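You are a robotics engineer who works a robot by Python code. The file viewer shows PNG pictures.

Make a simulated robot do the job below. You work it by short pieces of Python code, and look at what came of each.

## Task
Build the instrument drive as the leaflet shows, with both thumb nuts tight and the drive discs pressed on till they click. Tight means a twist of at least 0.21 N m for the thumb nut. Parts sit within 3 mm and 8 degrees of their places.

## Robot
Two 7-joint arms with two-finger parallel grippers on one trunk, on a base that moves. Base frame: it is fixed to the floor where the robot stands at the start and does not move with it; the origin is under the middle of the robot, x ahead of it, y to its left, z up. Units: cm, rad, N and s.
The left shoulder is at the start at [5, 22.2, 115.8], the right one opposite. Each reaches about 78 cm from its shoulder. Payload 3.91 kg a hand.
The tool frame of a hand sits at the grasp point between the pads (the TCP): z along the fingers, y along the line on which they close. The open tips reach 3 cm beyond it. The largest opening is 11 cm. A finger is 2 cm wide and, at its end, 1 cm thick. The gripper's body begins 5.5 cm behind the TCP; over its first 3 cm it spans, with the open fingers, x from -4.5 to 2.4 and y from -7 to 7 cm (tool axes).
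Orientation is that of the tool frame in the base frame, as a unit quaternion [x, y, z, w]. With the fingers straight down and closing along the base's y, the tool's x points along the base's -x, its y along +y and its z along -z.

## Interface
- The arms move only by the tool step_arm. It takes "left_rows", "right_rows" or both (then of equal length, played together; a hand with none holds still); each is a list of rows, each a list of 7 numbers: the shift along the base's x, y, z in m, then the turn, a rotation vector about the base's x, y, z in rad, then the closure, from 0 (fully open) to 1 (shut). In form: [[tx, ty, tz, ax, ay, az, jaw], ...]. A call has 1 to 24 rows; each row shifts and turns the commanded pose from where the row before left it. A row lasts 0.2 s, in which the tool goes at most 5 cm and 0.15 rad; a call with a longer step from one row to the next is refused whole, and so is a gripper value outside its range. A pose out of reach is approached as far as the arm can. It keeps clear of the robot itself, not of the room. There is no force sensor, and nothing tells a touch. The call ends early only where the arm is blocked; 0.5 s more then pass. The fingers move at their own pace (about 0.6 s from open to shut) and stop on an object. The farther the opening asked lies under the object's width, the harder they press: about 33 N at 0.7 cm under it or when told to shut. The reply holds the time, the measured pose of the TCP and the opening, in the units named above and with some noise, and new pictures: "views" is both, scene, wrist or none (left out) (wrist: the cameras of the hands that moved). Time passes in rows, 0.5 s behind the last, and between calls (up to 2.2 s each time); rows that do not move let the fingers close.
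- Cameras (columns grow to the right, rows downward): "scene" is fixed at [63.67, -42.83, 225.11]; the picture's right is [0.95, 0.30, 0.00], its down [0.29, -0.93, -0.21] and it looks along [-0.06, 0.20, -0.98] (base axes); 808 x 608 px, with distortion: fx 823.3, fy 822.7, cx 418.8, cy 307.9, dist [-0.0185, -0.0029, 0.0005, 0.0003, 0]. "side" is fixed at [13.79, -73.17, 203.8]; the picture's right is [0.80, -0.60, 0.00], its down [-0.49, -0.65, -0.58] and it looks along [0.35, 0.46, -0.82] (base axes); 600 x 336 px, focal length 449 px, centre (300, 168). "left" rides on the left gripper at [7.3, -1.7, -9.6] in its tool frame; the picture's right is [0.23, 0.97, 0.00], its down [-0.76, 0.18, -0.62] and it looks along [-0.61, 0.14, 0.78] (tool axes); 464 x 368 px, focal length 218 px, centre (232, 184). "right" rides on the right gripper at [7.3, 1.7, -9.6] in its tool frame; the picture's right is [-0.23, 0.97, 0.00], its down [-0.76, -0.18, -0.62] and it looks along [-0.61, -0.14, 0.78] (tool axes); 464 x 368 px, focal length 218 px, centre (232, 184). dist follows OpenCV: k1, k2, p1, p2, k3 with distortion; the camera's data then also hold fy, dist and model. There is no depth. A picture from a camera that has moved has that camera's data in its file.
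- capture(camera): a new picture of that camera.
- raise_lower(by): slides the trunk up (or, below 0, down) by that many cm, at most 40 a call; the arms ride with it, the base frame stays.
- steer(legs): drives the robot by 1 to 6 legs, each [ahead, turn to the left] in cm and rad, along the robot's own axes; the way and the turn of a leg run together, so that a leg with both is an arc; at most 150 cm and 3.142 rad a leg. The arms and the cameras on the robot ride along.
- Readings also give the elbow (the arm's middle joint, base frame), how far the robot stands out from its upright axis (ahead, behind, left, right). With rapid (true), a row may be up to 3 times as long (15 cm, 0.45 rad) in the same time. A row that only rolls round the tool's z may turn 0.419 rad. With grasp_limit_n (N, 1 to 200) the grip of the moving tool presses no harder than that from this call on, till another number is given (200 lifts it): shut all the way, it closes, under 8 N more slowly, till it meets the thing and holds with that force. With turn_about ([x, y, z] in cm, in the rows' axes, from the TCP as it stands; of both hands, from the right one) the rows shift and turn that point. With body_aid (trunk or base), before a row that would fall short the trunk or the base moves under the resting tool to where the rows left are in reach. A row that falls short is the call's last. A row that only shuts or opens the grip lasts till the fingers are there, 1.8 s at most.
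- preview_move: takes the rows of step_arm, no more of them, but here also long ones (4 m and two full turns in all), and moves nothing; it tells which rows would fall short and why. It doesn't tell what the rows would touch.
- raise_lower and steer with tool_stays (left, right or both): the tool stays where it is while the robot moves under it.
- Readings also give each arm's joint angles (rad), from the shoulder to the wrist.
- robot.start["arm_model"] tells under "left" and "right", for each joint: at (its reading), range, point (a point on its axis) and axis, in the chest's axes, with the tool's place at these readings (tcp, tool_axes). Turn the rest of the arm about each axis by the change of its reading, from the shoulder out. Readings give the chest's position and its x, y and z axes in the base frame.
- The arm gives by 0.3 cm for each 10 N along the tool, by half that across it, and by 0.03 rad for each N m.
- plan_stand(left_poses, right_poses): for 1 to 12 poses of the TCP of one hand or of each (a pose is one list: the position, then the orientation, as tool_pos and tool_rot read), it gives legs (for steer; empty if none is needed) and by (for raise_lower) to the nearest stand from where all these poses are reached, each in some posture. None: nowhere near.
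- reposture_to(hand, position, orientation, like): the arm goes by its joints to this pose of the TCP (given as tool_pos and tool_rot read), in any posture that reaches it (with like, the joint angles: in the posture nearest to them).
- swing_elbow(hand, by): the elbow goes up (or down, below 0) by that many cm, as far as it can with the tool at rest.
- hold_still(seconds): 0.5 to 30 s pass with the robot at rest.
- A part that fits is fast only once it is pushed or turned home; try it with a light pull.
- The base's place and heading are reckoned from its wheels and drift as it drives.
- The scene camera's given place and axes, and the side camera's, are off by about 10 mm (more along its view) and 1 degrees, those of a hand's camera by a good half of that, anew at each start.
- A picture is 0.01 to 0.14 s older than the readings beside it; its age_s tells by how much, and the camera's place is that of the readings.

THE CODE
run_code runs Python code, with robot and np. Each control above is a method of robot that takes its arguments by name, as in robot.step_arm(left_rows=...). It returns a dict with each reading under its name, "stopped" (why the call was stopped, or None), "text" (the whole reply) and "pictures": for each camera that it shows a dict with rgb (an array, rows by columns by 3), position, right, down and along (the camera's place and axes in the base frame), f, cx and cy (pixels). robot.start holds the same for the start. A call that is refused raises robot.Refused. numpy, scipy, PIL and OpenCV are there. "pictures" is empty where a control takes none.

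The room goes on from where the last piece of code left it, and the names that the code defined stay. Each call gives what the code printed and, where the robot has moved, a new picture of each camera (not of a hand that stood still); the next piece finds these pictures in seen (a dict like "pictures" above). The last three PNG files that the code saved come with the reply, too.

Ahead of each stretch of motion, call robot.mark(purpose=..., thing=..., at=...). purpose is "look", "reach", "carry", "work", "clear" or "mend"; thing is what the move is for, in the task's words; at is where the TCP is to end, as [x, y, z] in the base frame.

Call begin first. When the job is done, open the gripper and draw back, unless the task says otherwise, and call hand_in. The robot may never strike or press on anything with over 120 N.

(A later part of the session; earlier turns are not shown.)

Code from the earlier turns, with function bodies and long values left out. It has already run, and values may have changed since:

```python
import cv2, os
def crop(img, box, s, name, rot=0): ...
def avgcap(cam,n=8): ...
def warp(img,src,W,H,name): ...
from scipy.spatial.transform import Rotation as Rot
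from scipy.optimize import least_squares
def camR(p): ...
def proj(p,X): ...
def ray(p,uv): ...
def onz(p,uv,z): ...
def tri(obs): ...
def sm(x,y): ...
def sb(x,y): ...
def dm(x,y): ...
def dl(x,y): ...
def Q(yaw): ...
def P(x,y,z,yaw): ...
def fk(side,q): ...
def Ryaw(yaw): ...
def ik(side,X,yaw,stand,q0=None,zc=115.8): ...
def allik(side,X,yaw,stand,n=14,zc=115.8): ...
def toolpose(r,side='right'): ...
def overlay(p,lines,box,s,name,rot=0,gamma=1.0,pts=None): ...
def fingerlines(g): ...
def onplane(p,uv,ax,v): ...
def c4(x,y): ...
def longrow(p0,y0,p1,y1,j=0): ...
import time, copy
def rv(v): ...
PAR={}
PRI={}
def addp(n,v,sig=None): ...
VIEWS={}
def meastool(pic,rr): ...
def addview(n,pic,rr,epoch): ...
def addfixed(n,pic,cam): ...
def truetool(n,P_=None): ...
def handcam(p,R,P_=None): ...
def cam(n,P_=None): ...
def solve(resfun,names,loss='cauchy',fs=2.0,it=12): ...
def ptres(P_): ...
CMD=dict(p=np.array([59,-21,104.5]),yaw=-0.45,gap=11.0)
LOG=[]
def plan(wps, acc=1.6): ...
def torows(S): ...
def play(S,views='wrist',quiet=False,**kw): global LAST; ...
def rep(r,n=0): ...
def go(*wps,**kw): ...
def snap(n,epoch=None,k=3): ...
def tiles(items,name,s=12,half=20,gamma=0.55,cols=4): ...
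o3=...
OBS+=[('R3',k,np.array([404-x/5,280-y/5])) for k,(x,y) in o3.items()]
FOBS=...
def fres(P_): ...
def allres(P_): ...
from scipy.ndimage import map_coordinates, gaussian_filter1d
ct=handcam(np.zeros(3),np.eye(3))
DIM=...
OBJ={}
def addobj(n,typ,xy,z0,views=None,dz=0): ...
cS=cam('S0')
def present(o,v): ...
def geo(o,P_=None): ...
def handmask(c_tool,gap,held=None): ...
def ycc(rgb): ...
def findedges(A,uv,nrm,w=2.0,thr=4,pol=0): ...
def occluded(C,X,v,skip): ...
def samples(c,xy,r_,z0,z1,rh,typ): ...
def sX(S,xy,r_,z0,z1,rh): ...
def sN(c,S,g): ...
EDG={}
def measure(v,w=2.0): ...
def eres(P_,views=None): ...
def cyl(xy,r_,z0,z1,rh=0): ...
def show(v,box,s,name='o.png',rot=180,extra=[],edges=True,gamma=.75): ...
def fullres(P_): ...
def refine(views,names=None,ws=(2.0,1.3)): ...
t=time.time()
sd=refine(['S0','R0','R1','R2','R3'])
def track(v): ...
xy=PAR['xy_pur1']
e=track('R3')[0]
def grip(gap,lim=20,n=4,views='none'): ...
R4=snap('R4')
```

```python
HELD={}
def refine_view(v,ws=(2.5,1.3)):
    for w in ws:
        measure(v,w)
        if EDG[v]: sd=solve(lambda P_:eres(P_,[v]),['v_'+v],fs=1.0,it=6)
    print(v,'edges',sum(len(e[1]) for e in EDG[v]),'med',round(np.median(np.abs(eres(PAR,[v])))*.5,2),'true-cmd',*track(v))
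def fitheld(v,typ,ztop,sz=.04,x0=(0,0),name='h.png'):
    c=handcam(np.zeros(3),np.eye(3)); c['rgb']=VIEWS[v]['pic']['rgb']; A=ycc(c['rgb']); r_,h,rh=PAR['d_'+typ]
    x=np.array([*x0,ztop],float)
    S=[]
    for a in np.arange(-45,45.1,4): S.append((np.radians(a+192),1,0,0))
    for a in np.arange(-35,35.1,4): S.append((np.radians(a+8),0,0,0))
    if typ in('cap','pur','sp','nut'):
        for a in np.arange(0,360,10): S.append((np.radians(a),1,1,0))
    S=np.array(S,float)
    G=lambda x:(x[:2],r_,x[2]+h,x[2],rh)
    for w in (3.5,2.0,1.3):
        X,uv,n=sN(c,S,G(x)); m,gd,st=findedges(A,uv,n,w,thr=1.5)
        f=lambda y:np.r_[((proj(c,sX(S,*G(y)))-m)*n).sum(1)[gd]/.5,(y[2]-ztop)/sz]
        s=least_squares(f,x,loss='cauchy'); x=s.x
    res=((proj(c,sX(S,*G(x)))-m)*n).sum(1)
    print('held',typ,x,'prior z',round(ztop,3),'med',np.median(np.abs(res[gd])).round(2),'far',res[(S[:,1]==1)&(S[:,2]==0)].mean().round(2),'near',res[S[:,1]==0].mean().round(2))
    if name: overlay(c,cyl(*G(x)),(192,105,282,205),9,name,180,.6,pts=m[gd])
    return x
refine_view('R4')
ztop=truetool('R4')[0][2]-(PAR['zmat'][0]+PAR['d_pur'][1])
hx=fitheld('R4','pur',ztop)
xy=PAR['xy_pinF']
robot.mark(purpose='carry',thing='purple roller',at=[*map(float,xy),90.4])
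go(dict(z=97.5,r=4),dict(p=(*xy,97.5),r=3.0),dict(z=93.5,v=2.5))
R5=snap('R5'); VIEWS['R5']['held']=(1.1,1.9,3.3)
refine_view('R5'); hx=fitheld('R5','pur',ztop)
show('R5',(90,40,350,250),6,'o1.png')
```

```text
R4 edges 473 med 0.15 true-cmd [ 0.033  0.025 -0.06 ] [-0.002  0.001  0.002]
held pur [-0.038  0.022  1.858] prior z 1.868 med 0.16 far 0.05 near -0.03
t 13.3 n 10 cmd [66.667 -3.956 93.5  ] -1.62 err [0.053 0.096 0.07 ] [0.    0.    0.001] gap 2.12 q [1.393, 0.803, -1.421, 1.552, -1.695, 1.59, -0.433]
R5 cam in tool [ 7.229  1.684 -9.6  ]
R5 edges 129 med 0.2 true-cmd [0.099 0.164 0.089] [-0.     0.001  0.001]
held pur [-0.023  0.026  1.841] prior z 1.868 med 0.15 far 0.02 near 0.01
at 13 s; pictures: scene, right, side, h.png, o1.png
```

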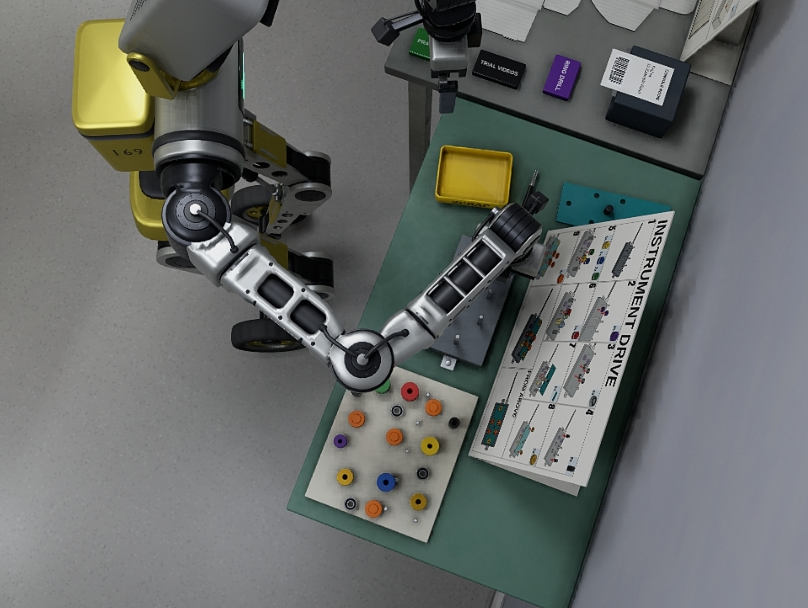

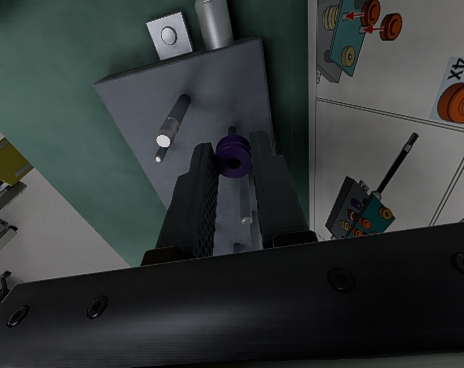

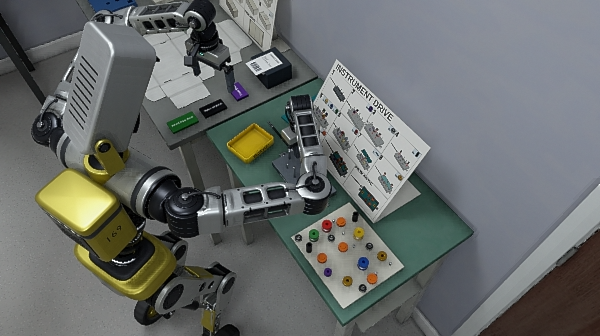

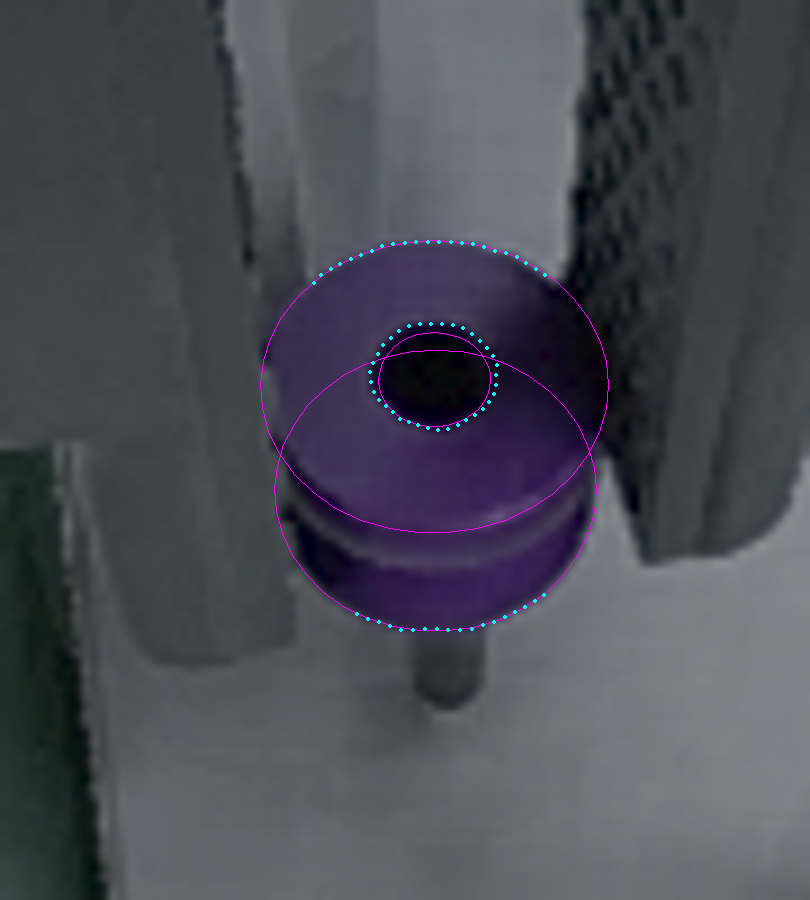

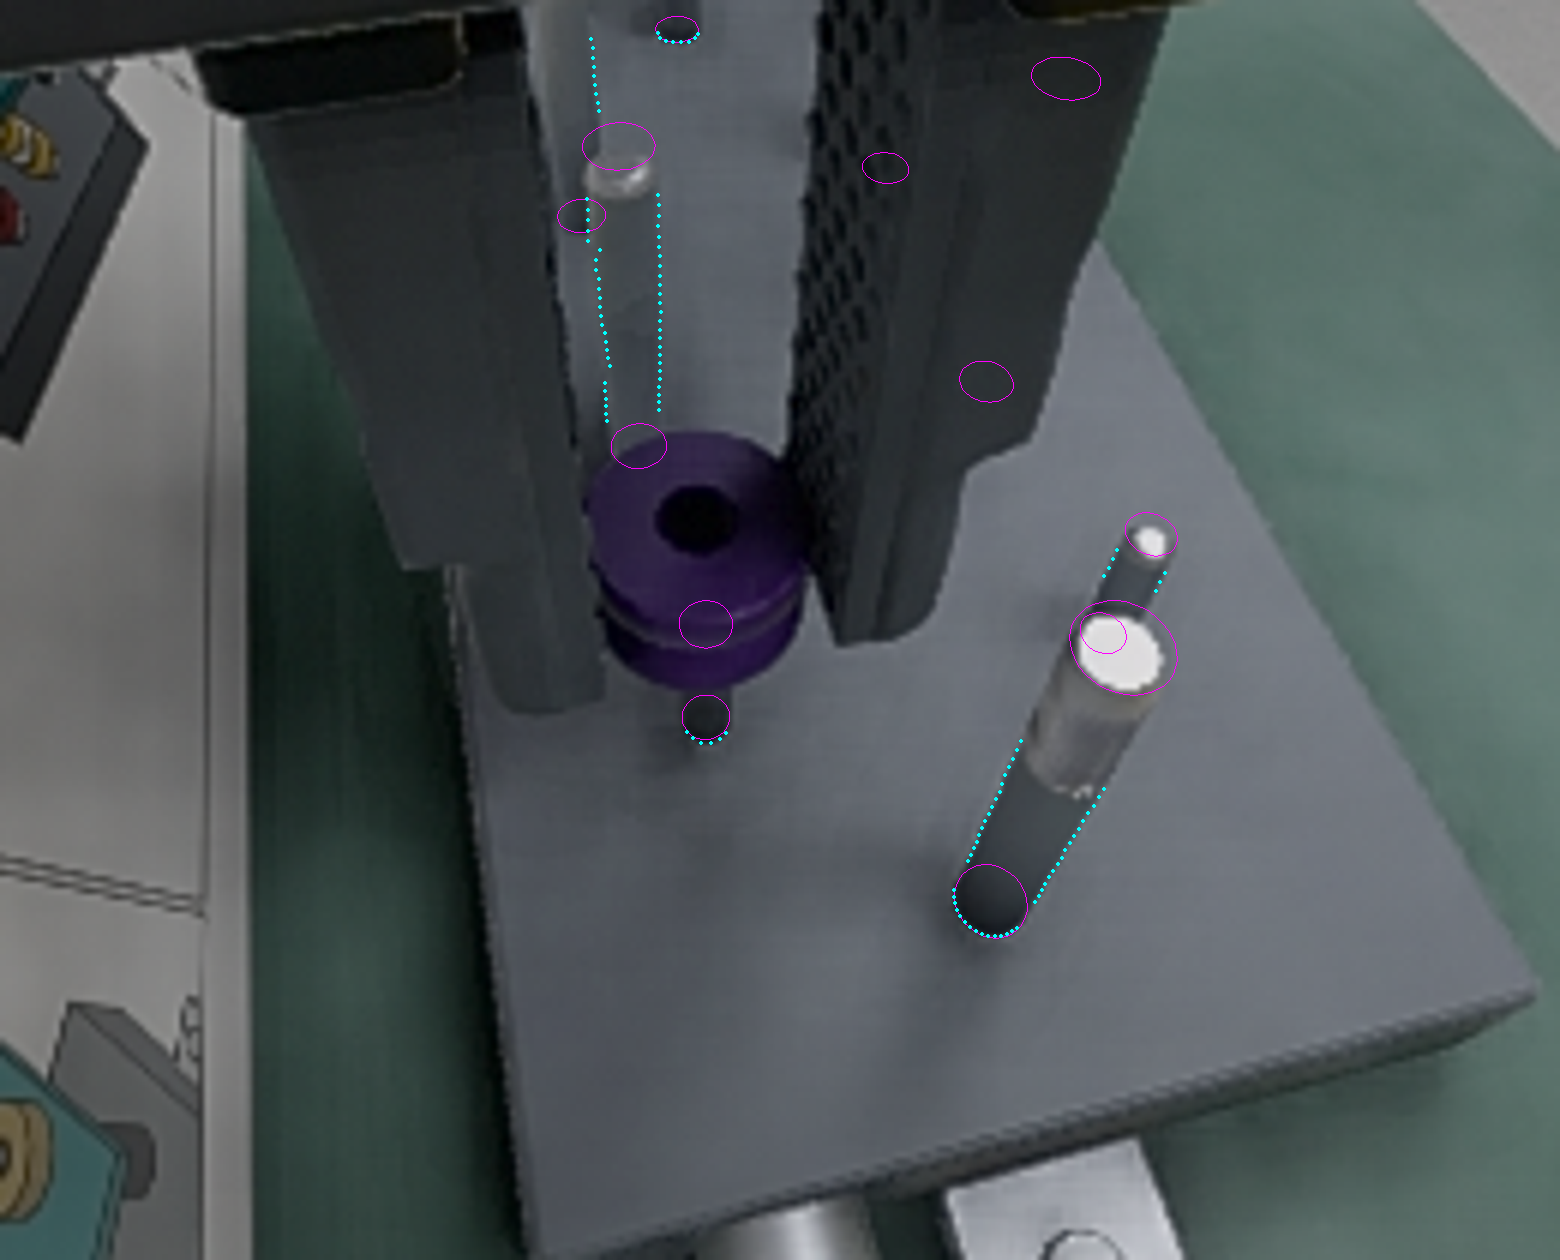

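```python
addp('base',[63.78,-9.2,-0.058,5.45,10.42,0.0],[1,1,.05,.3,.3,.12])
def baseX(S,P_=None):
    P_=PAR if P_ is None else P_
    cx,cy,a,hx_,hy_,dz=P_['base']; x=S[:,0]*hx_; y=S[:,1]*hy_
    return np.c_[cx+x*np.cos(a)-y*np.sin(a),cy+x*np.sin(a)+y*np.cos(a),P_['zbase'][0]+dz+0*x]
EDB={}
def measure_base(v,w):
    c=cam(v); V=VIEWS[v]; A=ycc(c['rgb']); H,W=A.shape[:2]; C=np.array(c['position'])
    if V.get('nobase'): EDB[v]=None; return
    mk=handmask(handcam(np.zeros(3),np.eye(3)),V['gap'],V.get('held')) if V['kind']=='right' else np.zeros((H,W),np.uint8)
    t1=np.linspace(-.96,.96,45); t2=np.linspace(-.93,.93,24)
    S=np.r_[np.c_[1+0*t1,t1,0*t1,1+0*t1],np.c_[-1+0*t1,t1,0*t1,1+0*t1],np.c_[t2,1+0*t2,1+0*t2,0*t2],np.c_[t2,-1+0*t2,1+0*t2,0*t2]]
    X=baseX(S); ok=(X-C)@np.array(c['along'])>4; S=S[ok]; X=X[ok]
    if not len(S): EDB[v]=None; return
    uv=proj(c,X); t_=proj(c,baseX(S[:,:2]+1e-3*S[:,2:]))-uv; n=np.c_[-t_[:,1],t_[:,0]]; n/=np.linalg.norm(n,axis=1)[:,None]
    ok=(uv[:,0]>4)&(uv[:,0]<W-4)&(uv[:,1]>4)&(uv[:,1]<H-4); ok[ok]&=mk[uv[ok,1].astype(int),uv[ok,0].astype(int)]==0; ok&=~occluded(C,X,v,None)
    if ok.sum()<3: EDB[v]=None; return
    m,gd,st=findedges(A,uv[ok],n[ok],w,thr=2.5); EDB[v]=(S[ok][gd],m[gd],n[ok][gd])
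_measure=measure
def measure(v,w=2.0): _measure(v,w); measure_base(v,w)
_eres=eres
def eres(P_,views=None):
    out=[]
    for v in (views or EDG):
        c=cam(v,P_); X=[sX(S,*geo(o,P_)) for o,S,m,n in EDG[v]]; m=[e[2] for e in EDG[v]]; n=[e[3] for e in EDG[v]]; wt=[np.full(len(e[1]),.5 if OBJ[e[0]]['typ'] in('brg','nut') else 1.) for e in EDG[v]]
        if EDB.get(v) is not None: X.append(baseX(EDB[v][0],P_)); m.append(EDB[v][1]); n.append(EDB[v][2]); wt.append(np.full(len(EDB[v][1]),.6))
        if X: out.append(((proj(c,np.concatenate(X))-np.concatenate(m))*np.concatenate(n)).sum(1)/.5*np.concatenate(wt))
    return np.concatenate(out)
def show(v,box,s,name='o.png',rot=180,extra=[],edges=True,gamma=.75):
    c=cam(v); L=list(extra)
    for o in OBJ:
        if present(o,v) and (np.r_[geo(o)[0],88]-c['position'])@c['along']>4: L+=cyl(*geo(o))
    B=baseX(np.array([[1,1],[1,-1],[-1,-1],[-1,1],[1,1.]]))
    if ((B-c['position'])@c['along']).min()>1: L.append(B)
    p=[e[2] for e in EDG.get(v,[])]+([EDB[v][1]] if EDB.get(v) is not None else [])
    overlay(c,L,box,s,name,rot,gamma,pts=np.concatenate(p) if edges and p else None)
PAR['d_sh'][1]=5.15; PAR['d_stud'][1]=5.7; PAR['d_pin'][1]=2.1
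for k in('d_sh','d_stud','d_pin'): PRI[k][0][1]=PAR[k][1]
def cmdres(P_): return np.concatenate([(truetool(v,P_)[0]-V['cmd']['p'])/.08 for v,V in VIEWS.items() if 'cmd' in V and not V.get('load')])
def fullres(P_): return np.r_[ptres(P_)*.5,fres(P_),eres(P_),cmdres(P_)]
sd=refine(['S0','R0','R1','R2','R3','R4','R5'],ws=(3,2,1.3)); print([(v,round(np.median(np.abs(eres(PAR,[v])))*.5,2)) for v in EDG])
for n in PAR:
    if n in('he','zmat','zbase','base','fing') or n[:2] in('v_','d_') or n[:5] in('xy_sh','xy_st','xy_pi'): print(n,PAR[n],sd[n])
for v in('R3','R4','R5'): print(v,*track(v))
ztop=truetool('R4')[0][2]-(PAR['zmat'][0]+PAR['d_pur'][1]); hx=fitheld('R5','pur',ztop,name=None)
def aim(v,hx,h,tgt):
    p,R=truetool(v); b=p+R@np.r_[hx[:2],hx[2]+h]; d=np.array(tgt)[:2]-b[:2]; print('part bottom',b,'correction',d); return d,b
aim('R5',hx,PAR['d_pur'][1],PAR['xy_pinF'])
show('R5',(70,10,330,250),6,'o1.png'); show('R1',(180,60,340,160),10,'o2.png')
```

```text
[('S0', np.float64(0.15)), ('R0', np.float64(0.14)), ('R1', np.float64(0.11)), ('R2', np.float64(0.1)), ('R3', np.float64(0.13)), ('R4', np.float64(0.12)), ('R5', np.float64(0.12))]
he [-0.779 -0.183  1.181  0.005  0.006 -0.006] [0.037 0.02  0.064 0.001 0.001 0.001]
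v_R0 [ 0.    -0.     0.027  0.    -0.    -0.   ] [0.05  0.05  0.041 0.001 0.001 0.001]
v_R1 [ 0.042 -0.035 -0.083 -0.    -0.     0.001] [0.038 0.039 0.034 0.001 0.001 0.001]
v_R2 [-0.044  0.083  0.034  0.001  0.001 -0.001] [0.033 0.027 0.024 0.001 0.001 0.001]
v_R3 [-0.011 -0.051 -0.002 -0.     0.001  0.   ] [0.027 0.027 0.025 0.001 0.001 0.001]
fing [0.959 0.109 2.999 0.005] [0.013 0.022 0.03  0.037]
zmat [85.855] [0.073]
zbase [87.26] [0.075]
d_cap [1.473 2.525 0.452] [0.004 0.009 0.004]
d_pur [1.083 1.279 0.349] [0.006 0.022 0.008]
d_sp [0.863 3.522 0.468] [0.003 0.011 0.005]
d_nut [1.324 1.355 0.38 ] [0.014 0.041 0.021]
d_disc [1.374 1.08  0.7  ] [0.005 0.017 0.2  ]
d_brg [0.972 0.76  0.45 ] [0.01  0.025 0.2  ]
d_sh [0.388 5.153 0.   ] [0.003 0.4   0.2  ]
d_stud [0.392 5.7   0.   ] [0.005 0.4   0.2  ]
d_pin [0.291 2.1   0.   ] [0.007 0.4   0.2  ]
d_peg [0.3 0.9 0. ] [0.2 0.4 0.2]
xy_shNL [61.192 -7.887] [0.035 0.039]
xy_shFL [66.368 -8.18 ] [0.033 0.039]
xy_shNR [ 60.907 -12.668] [0.033 0.035]
xy_shFR [ 66.088 -12.969] [0.031 0.035]
xy_studL [64.191 -1.047] [0.041 0.044]
xy_studR [ 63.248 -17.39 ] [0.032 0.034]
xy_pinN [61.462 -3.663] [0.052 0.052]
xy_pinF [66.612 -3.982] [0.039 0.043]
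v_R4 [-0.012 -0.047  0.031 -0.    -0.001  0.   ] [0.027 0.027 0.028 0.001 0.001 0.001]
v_R5 [-0.004  0.029  0.002 -0.     0.001  0.001] [0.036 0.033 0.032 0.001 0.001 0.001]
base [63.716 -9.237 -0.058  5.454 10.431 -0.138] [0.031 0.037 0.002 0.012 0.017 0.029]
R3 [ 0.054 -0.016 -0.047] [-0.    -0.001 -0.003]
R4 [ 0.012  0.039 -0.041] [-0.     0.001  0.002]
R5 [0.03  0.074 0.06 ] [-0.001  0.002  0.002]
held pur [-0.017  0.025  1.829] prior z 1.865 med 0.15 far 0.02 near 0.0
part bottom [66.716 -3.902 90.452] correction [-0.105 -0.079]
at 13 s; pictures: o1.png, o2.png
```

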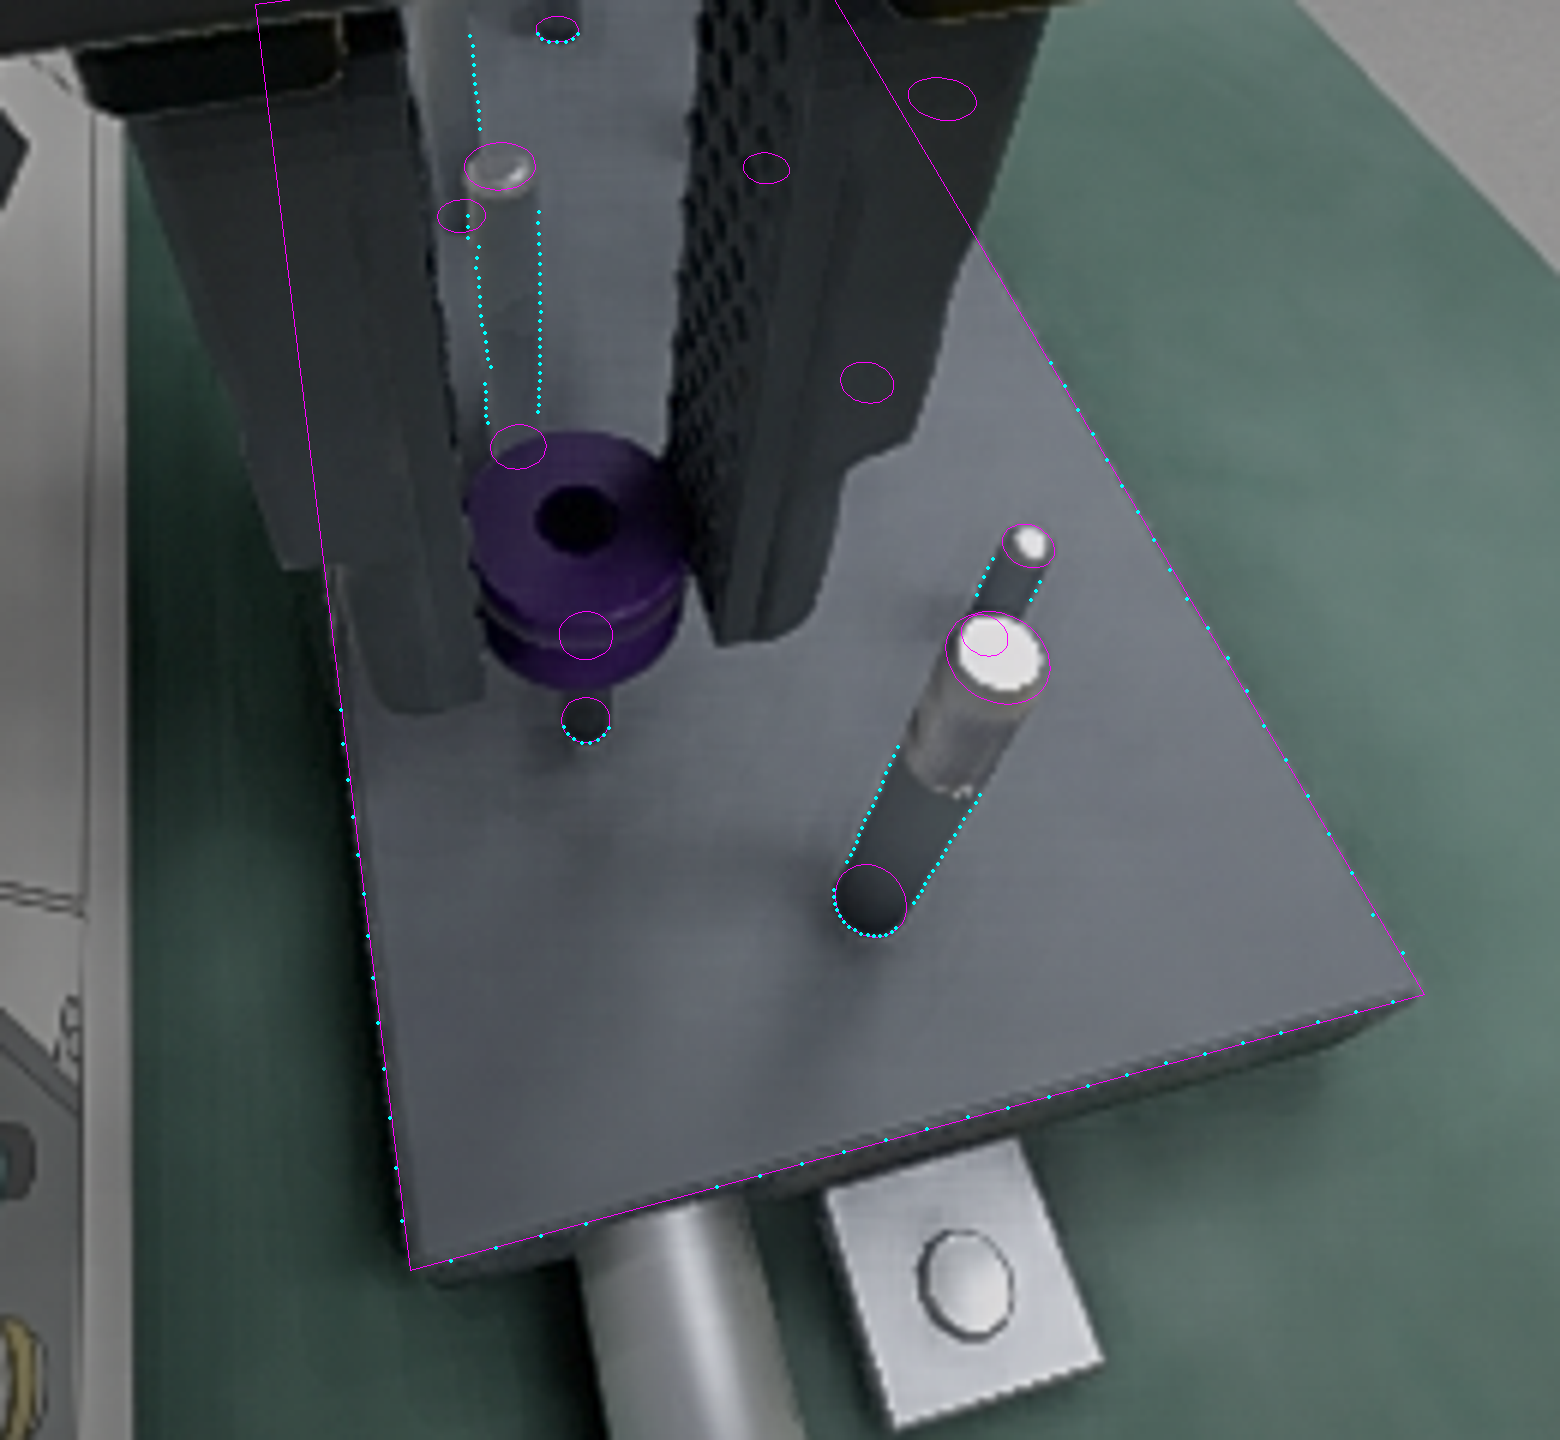

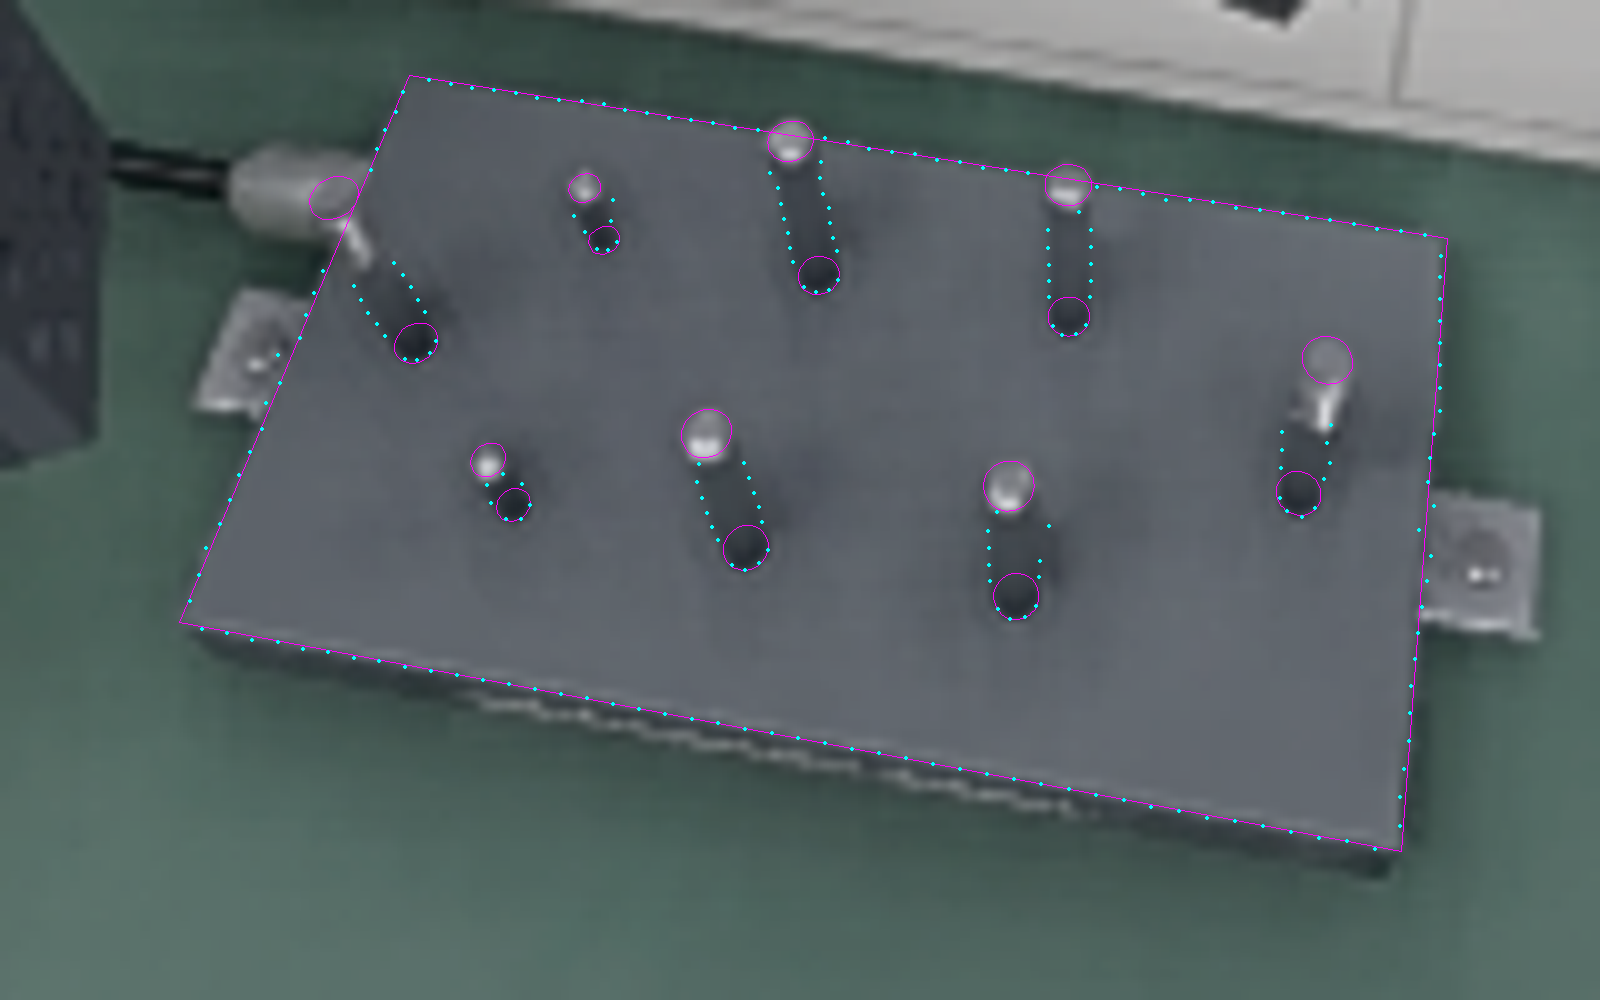

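```python
d,b=aim('R5',hx,PAR['d_pur'][1],PAR['xy_pinF'])
zf=CMD['p'][2]-(b[2]-PAR['zbase'][0])-0.03
xy=CMD['p'][:2]+d
go(dict(p=(*xy,CMD['p'][2]-.6),v=.8),dict(z=zf,v=1.0))
R6=snap('R6'); VIEWS['R6']['held']=(1.1,1.9,3.3); VIEWS['R6']['load']=True
refine_view('R6'); h2=fitheld('R6','pur',hx[2]); aim('R6',h2,PAR['d_pur'][1],PAR['xy_pinF'])
```

```text
part bottom [66.716 -3.902 90.452] correction [-0.105 -0.079]
t 14.3 n 4 cmd [66.562 -4.036 90.278] -1.62 err [-0.002  0.066  0.162] [0.001 0.001 0.001] gap 2.12 q [1.353, 0.801, -1.468, 1.539, -1.721, 1.511, -0.438]
R6 cam in tool [ 7.353  1.685 -9.592]
R6 edges 134 med 0.13 true-cmd [0.002 0.037 0.131] [-0.     0.001  0.002]
held pur [-0.019  0.069  1.818] prior z 1.829 med 0.2 far 0.04 near -0.09
part bottom [66.628 -4.022 87.312] correction [-0.016  0.041]
at 14 s; pictures: scene, right, side, h.png
```

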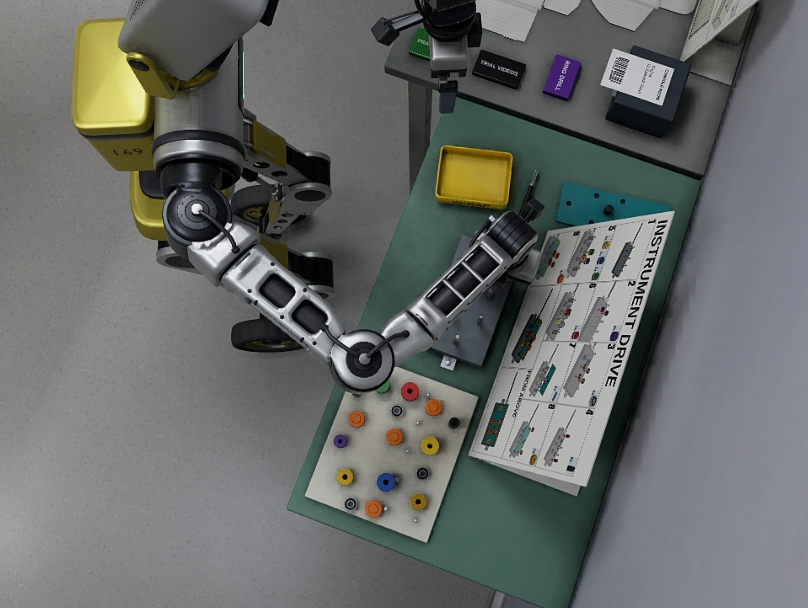

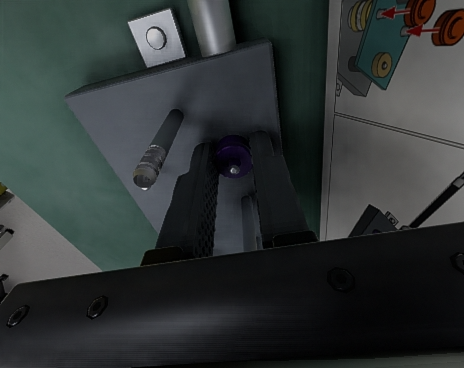

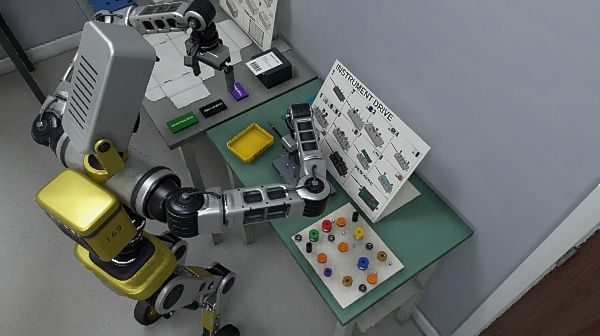

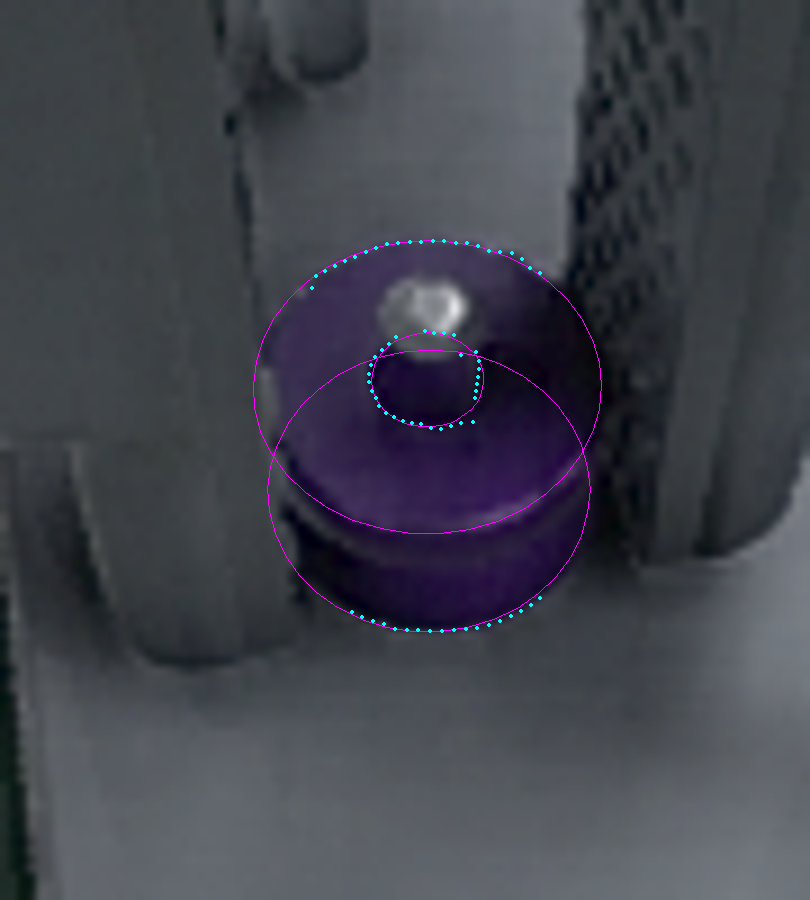

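```python
NV=[7]
def nv(): NV[0]+=1; return 'R%d'%(NV[0]-1)
def release(thing,gap):
    robot.mark(purpose='clear',thing=thing,at=[*map(float,CMD['p'])])
    play(np.array([np.r_[CMD['p'],CMD['yaw'],CMD['gap']],np.r_[CMD['p'],CMD['yaw'],gap]]),views='none',quiet=True)
def placed(n,typ,post,dz=0):
    addobj(n,typ,PAR['xy_'+post],'zbase',views=len(VIEWS),dz=dz); OBJ[n]['nofit']=True; OBJ[post]['covered']=dz+PAR['d_'+typ][1]
_samples=samples
def pick(n,thing,tipz,yaw,gap,zt=97.3,lim=20,rup=3.0,vup=3.5,zt2=None,off=(0,0)):
    xy=PAR['xy_'+n]+off; z=tipz+3
    robot.mark(purpose='reach',thing=thing,at=[*map(float,xy),float(z)])
    S=plan([dict(z=zt,r=rup,v=vup),dict(p=(*xy,zt2 or zt),yaw=yaw,gap=gap,r=3.5),dict(z=z,v=2.5)])
    S=np.r_[S,S[-1:],[np.r_[S[-1,:4],0]]]
    play(S,grasp_limit_n=lim)
    OBJ[n]['gone']=len(VIEWS); typ=OBJ[n]['typ']; r_,h,rh=PAR['d_'+typ]
    v=nv(); snap(v); zt_=z-PAR['zmat'][0]-h; VIEWS[v]['held']=(r_,zt_,zt_+h); refine_view(v)
    ztop=truetool(v)[0][2]-PAR['zmat'][0]-h
    HELD.update(n=n,typ=typ,thing=thing,ztop=ztop,h=h,r=r_,x=fitheld(v,typ,ztop,name='g.png'),v0=v)
def carry(post,yaw,zend,zt=None,clear=.7,rup=3.0,ztip=None):
    xy=PAR['xy_'+post]; below=HELD['x'][2]+HELD['h']; ztip=ztip or geo(post)[3]
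    xy=xy-(Ryaw(yaw)@np.r_[HELD['x'][:2],0])[:2]
    zt=zt or 94.2+below
    robot.mark(purpose='carry',thing=HELD['thing'],at=[*map(float,xy),float(zend+below)])
    zh=ztip+clear+below
    if zt-zh>.8: go(dict(z=zt,r=rup,v=3.5),dict(p=(*xy,zt),yaw=yaw,r=min(2.5,zt-zh)),dict(z=zh,v=2.5))
    else: go(dict(z=zt,r=rup,v=3.5),dict(p=(*xy,zh),yaw=yaw))
    HELD.update(post=post,zend=zend,ztip=ztip); look()
def look(pic=True):
    v=nv(); snap(v); x=HELD['x']; VIEWS[v]['held']=(HELD['r'],x[2],x[2]+HELD['h']); refine_view(v)
    HELD['x']=fitheld(v,HELD['typ'],HELD['ztop'],x0=x[:2]); HELD['v']=v
    HELD['d'],HELD['b']=aim(v,HELD['x'],HELD['h'],PAR['xy_'+HELD['post']])
    if pic: show(v,(70,10,370,250),5,'o1.png')
def insert(over=.03,v2=1.6):
    d,b=HELD['d'],HELD['b']; z0=CMD['p'][2]; zf=z0-(b[2]-HELD['zend'])-over; xy=CMD['p'][:2]+d
    zin=z0-(b[2]-HELD['ztip'])
    if zin-.6>zf+.3: go(dict(p=(*xy,max(zin+.3,z0-.5)),v=.6),dict(z=zin-.6,v=.6),dict(z=zf,v=v2))
    else: go(dict(p=(*xy,max(zin+.3,z0-.5)),v=.6),dict(z=zf,v=.6))
    v=nv(); snap(v); x=HELD['x']; VIEWS[v]['held']=(HELD['r'],x[2],x[2]+HELD['h']); VIEWS[v]['load']=True; refine_view(v)
    h2=fitheld(v,HELD['typ'],x[2],x0=x[:2],name=None); aim(v,h2,HELD['h'],PAR['xy_'+HELD['post']]); print('want bottom',HELD['zend'])
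    crop((255*(VIEWS[v]['pic']['rgb']/255.)**.6).astype(np.uint8),(150,80,320,250),6,'i.png',180)
release('purple roller',3.3); placed('P_pur1','pur','pinF'); OBJ['pinF']['nofit']=True
pick('pur2','purple roller',86.02,-1.62,3.3)
assert 2.0<LAST['right_finger_gap']<2.3
carry('pinN',-1.62,PAR['zbase'][0],clear=.9)
```

```text
t 18.9 n 17 cmd [ 49.625 -38.924  89.02 ] -1.62 err [0.015 0.044 0.03 ] [0.    0.    0.001] gap 2.1 q [1.321, 2.014, -1.686, 2.032, -1.628, 1.218, -1.152]
R7 cam in tool [ 7.202  1.746 -9.65 ]
R7 edges 437 med 0.15 true-cmd [-0.033  0.029  0.016] [-0.004  0.     0.002]
held pur [0.011 0.023 1.858] prior z 1.902 med 0.09 far 0.03 near -0.05
t 21.9 n 13 cmd [61.438 -3.673 93.397] -1.62 err [ 0.152 -0.047  0.023] [0.    0.    0.001] gap 2.12 q [1.365, 0.874, -1.428, 1.784, -1.702, 1.583, -0.272]
R8 cam in tool [ 7.278  1.652 -9.66 ]
R8 edges 128 med 0.15 true-cmd [ 0.178 -0.108 -0.06 ] [-0.     0.001  0.001]
held pur [0.019 0.041 1.84 ] prior z 1.902 med 0.21 far 0.09 near -0.07
part bottom [61.656 -3.764 90.217] correction [-0.194  0.102]
at 22 s; pictures: scene, right, side, g.png, h.png, o1.png
```

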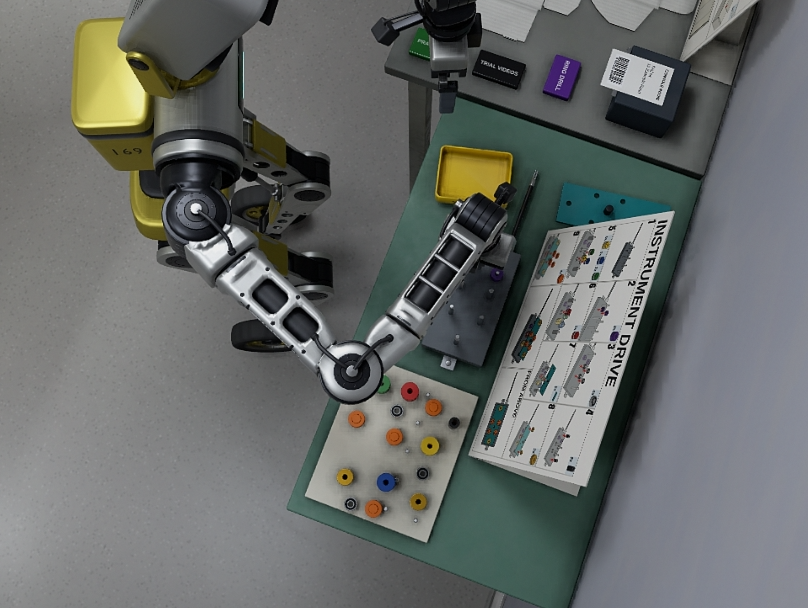

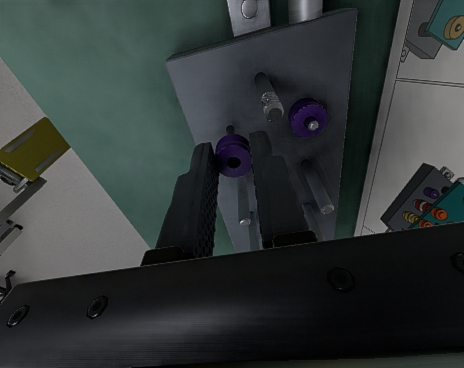

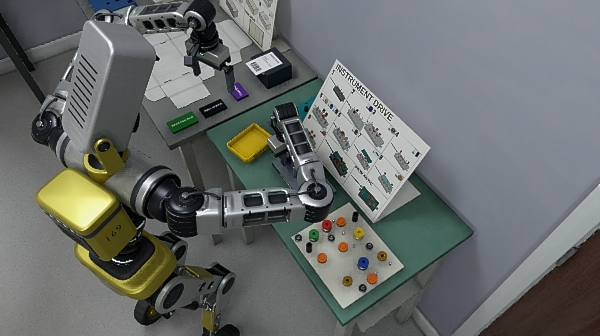

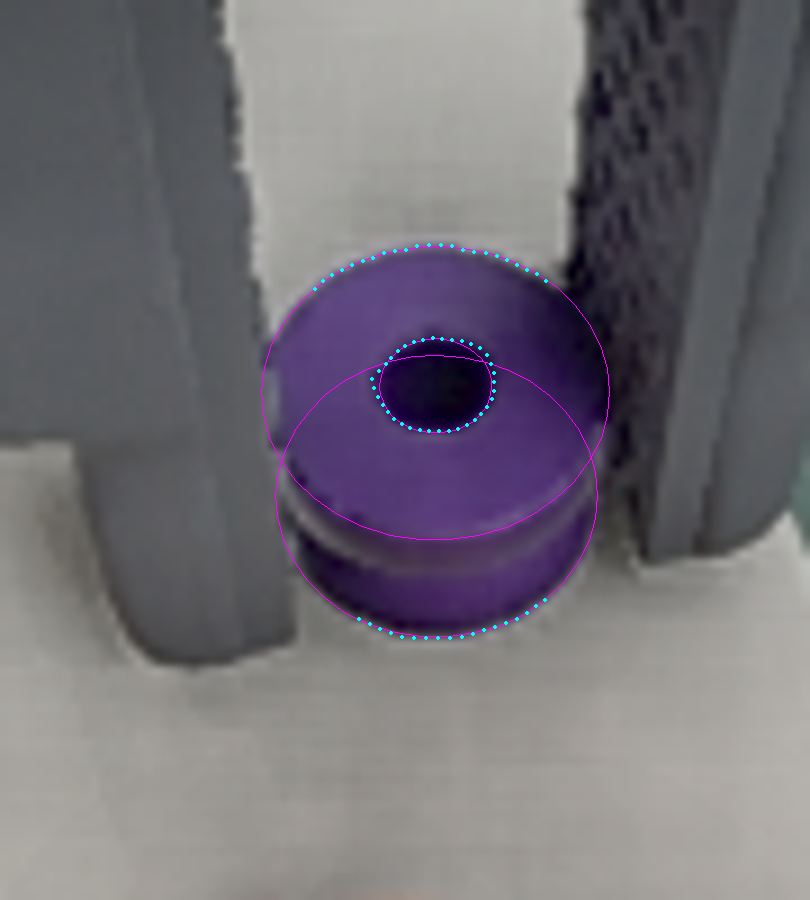

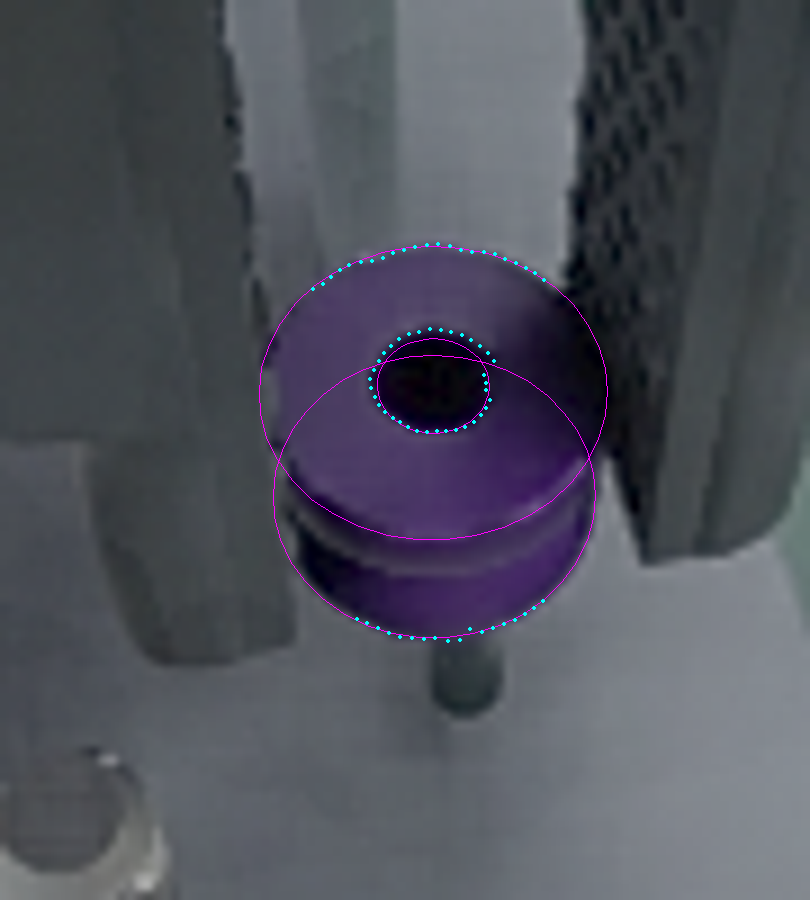

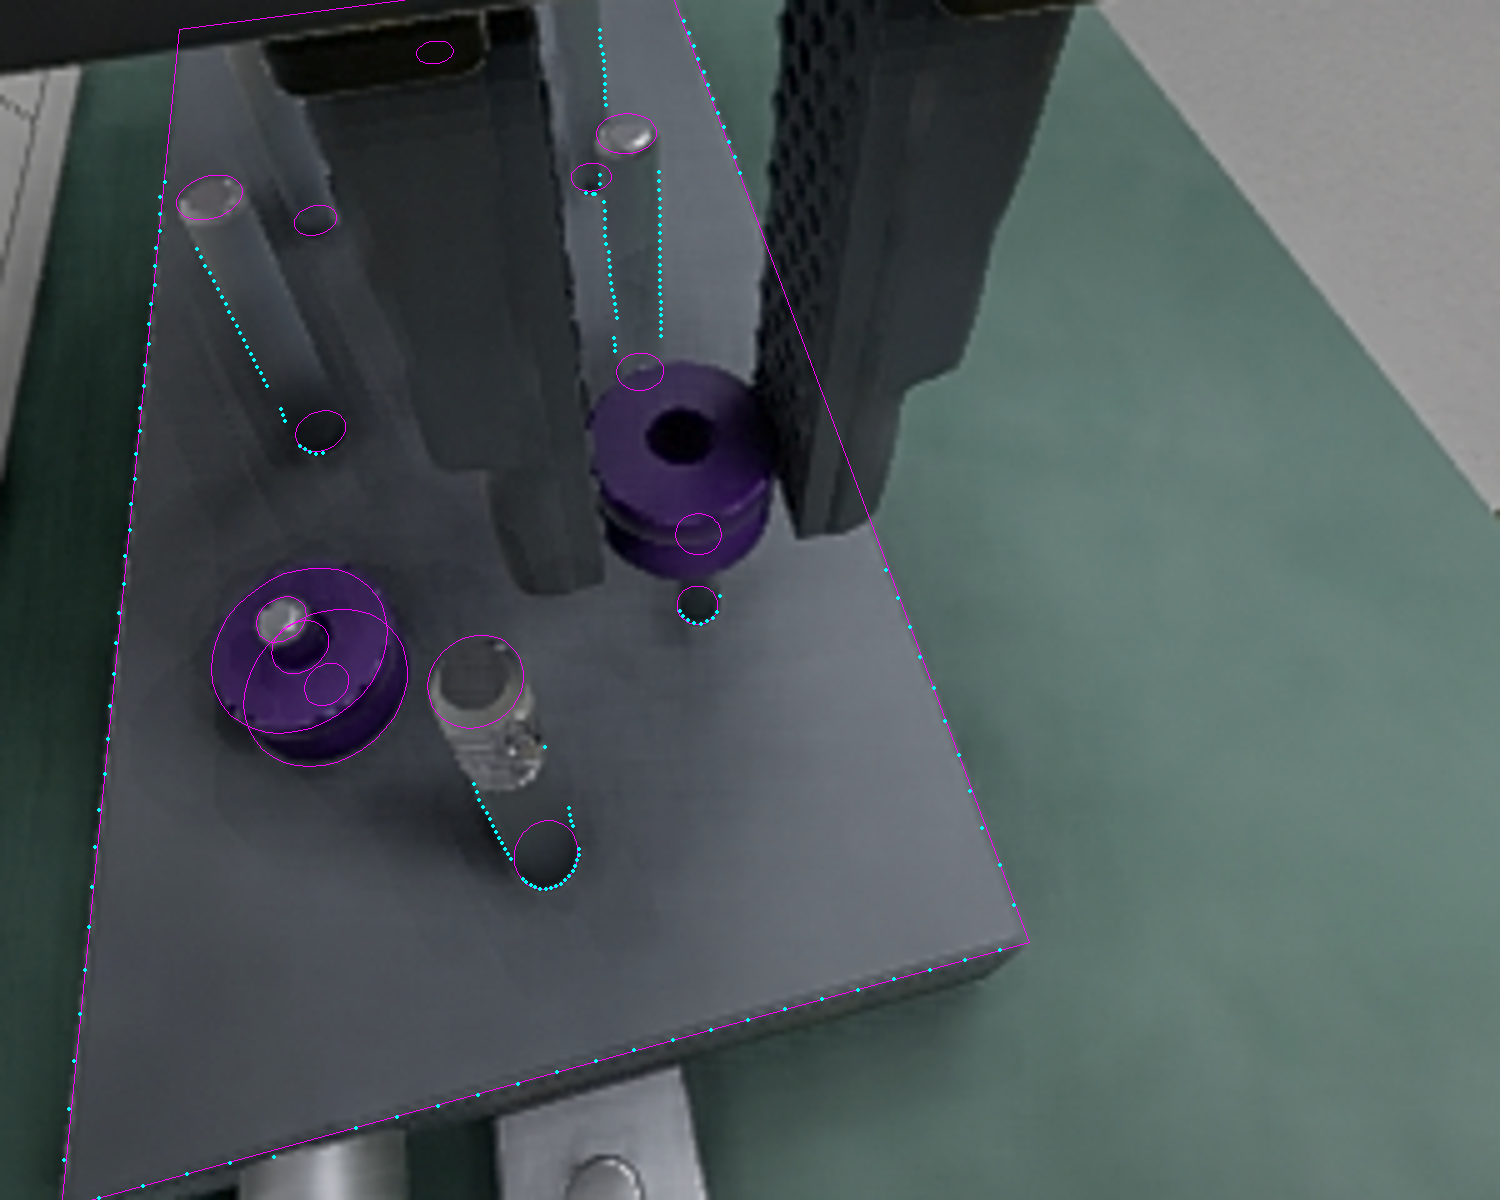

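```python
print(VIEWS['R8']['pic']['position'], LAST['pictures']['right']['position'], seen['right']['position'])
look(pic=False); print(VIEWS['R9']['pic']['position'], VIEWS['R9']['pic']['age_s'])
for c,r in LOG: 
    p,R,_=fk('right',np.array(r['right_joint angles'])); Rb=np.array(r['chest axes']).T
    print(c['p'],np.array(r['right_tool_pos'])-c['p'],Rb@p+[11.87,2.05,115.8]-c['p'],r['chest position'],r['robot x, y, heading'],r['trunk travel left (down, up)'])
```

```text
[ 63.59   3.47 103.08] [ 63.59   3.47 103.08] [ 63.59   3.47 103.08]
R9 cam in tool [ 7.278  1.652 -9.66 ]
R9 edges 129 med 0.15 true-cmd [ 0.177 -0.108 -0.06 ] [-0.     0.001  0.001]
held pur [0.02  0.042 1.837] prior z 1.902 med 0.21 far 0.09 near -0.06
part bottom [61.657 -3.763 90.22 ] correction [-0.195  0.101]
[ 63.59   3.47 103.08] 0.022
[ 67.3 -27.   95.5] [ 0.11  0.04 -0.07] [ 0.02   0.038 -0.075] [11.99, 2.15, 115.8] [12.11, 1.59, 0.353] [-40.0, 8.2]
[ 67.49  -26.997  89.039] [-0.07   0.097 -0.079] [ 0.043  0.113 -0.03 ] [11.99, 2.15, 115.8] [12.11, 1.59, 0.353] [-40.0, 8.2]
[ 67.49  -26.997  89.039] [-0.07   0.107 -0.089] [ 0.039  0.118 -0.03 ] [11.99, 2.15, 115.8] [12.11, 1.59, 0.353] [-40.0, 8.2]
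[66.667 -3.956 93.5  ] [0.053 0.096 0.07 ] [-0.     0.159 -0.023] [11.99, 2.06, 115.9] [12.11, 1.59, 0.353] [-40.0, 8.2]
[66.562 -4.036 90.278] [-0.002  0.066  0.162] [ 0.044  0.141 -0.051] [12.01, 1.97, 115.95] [12.11, 1.59, 0.353] [-40.0, 8.2]
[66.562 -4.036 90.278] [ 0.058  0.056 -0.068] [-0.042  0.074 -0.297] [12.02, 1.97, 115.94] [12.11, 1.59, 0.353] [-40.0, 8.2]
[ 49.625 -38.924  89.02 ] [0.015 0.044 0.03 ] [-0.035  0.086  0.203] [11.99, 1.97, 115.65] [12.11, 1.59, 0.353] [-40.0, 8.2]
[61.438 -3.673 93.397] [ 0.152 -0.047  0.023] [ 0.122  0.037 -0.444] [11.92, 1.91, 116.31] [12.11, 1.59, 0.353] [-40.0, 8.2]
at 22 s; pictures: h.png
```

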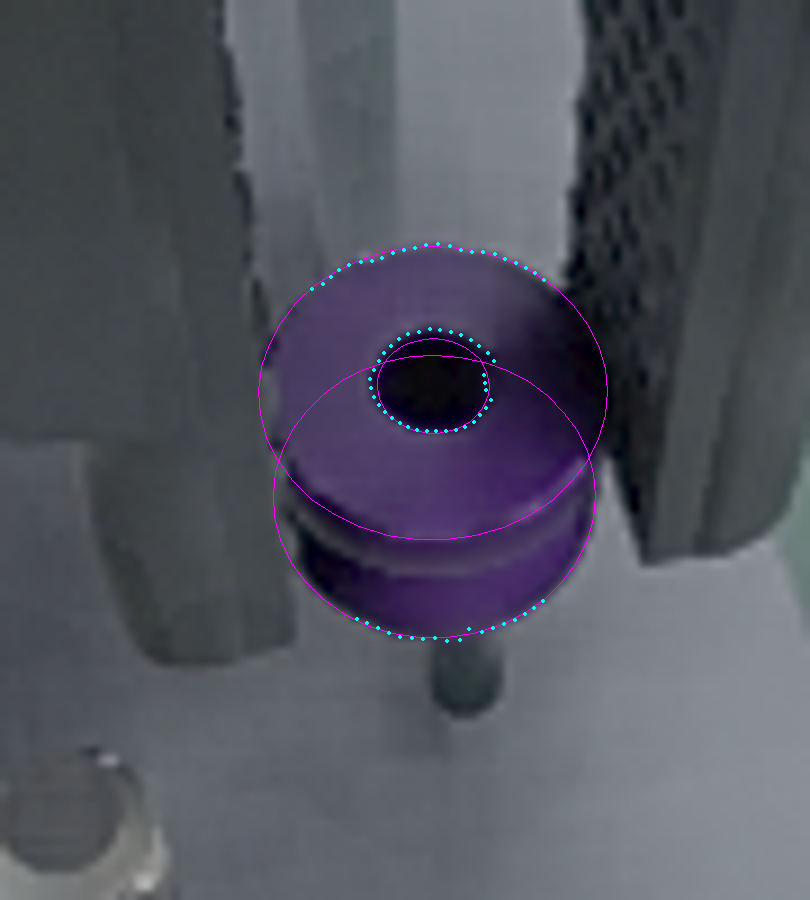

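```python
HELD['d']=HELD['d']*0.9
insert(over=0.0)
```

```text
t 23.1 n 4 cmd [61.263 -3.582 90.437] -1.62 err [ 0.117 -0.118  0.023] [-0.    -0.003  0.004] gap 2.12 q [1.311, 0.869, -1.452, 1.78, -1.752, 1.525, -0.269]
R10 cam in tool [ 7.255  1.73  -9.525]
R10 edges 142 med 0.15 true-cmd [ 0.087 -0.112  0.025] [-0.001 -0.001  0.001]
held pur [0.03  0.078 1.822] prior z 1.837 med 0.24 far 0.01 near -0.04
part bottom [61.434 -3.67  87.36 ] correction [0.028 0.008]
want bottom 87.26026595406519
at 23 s; pictures: scene, right, side, i.png
```

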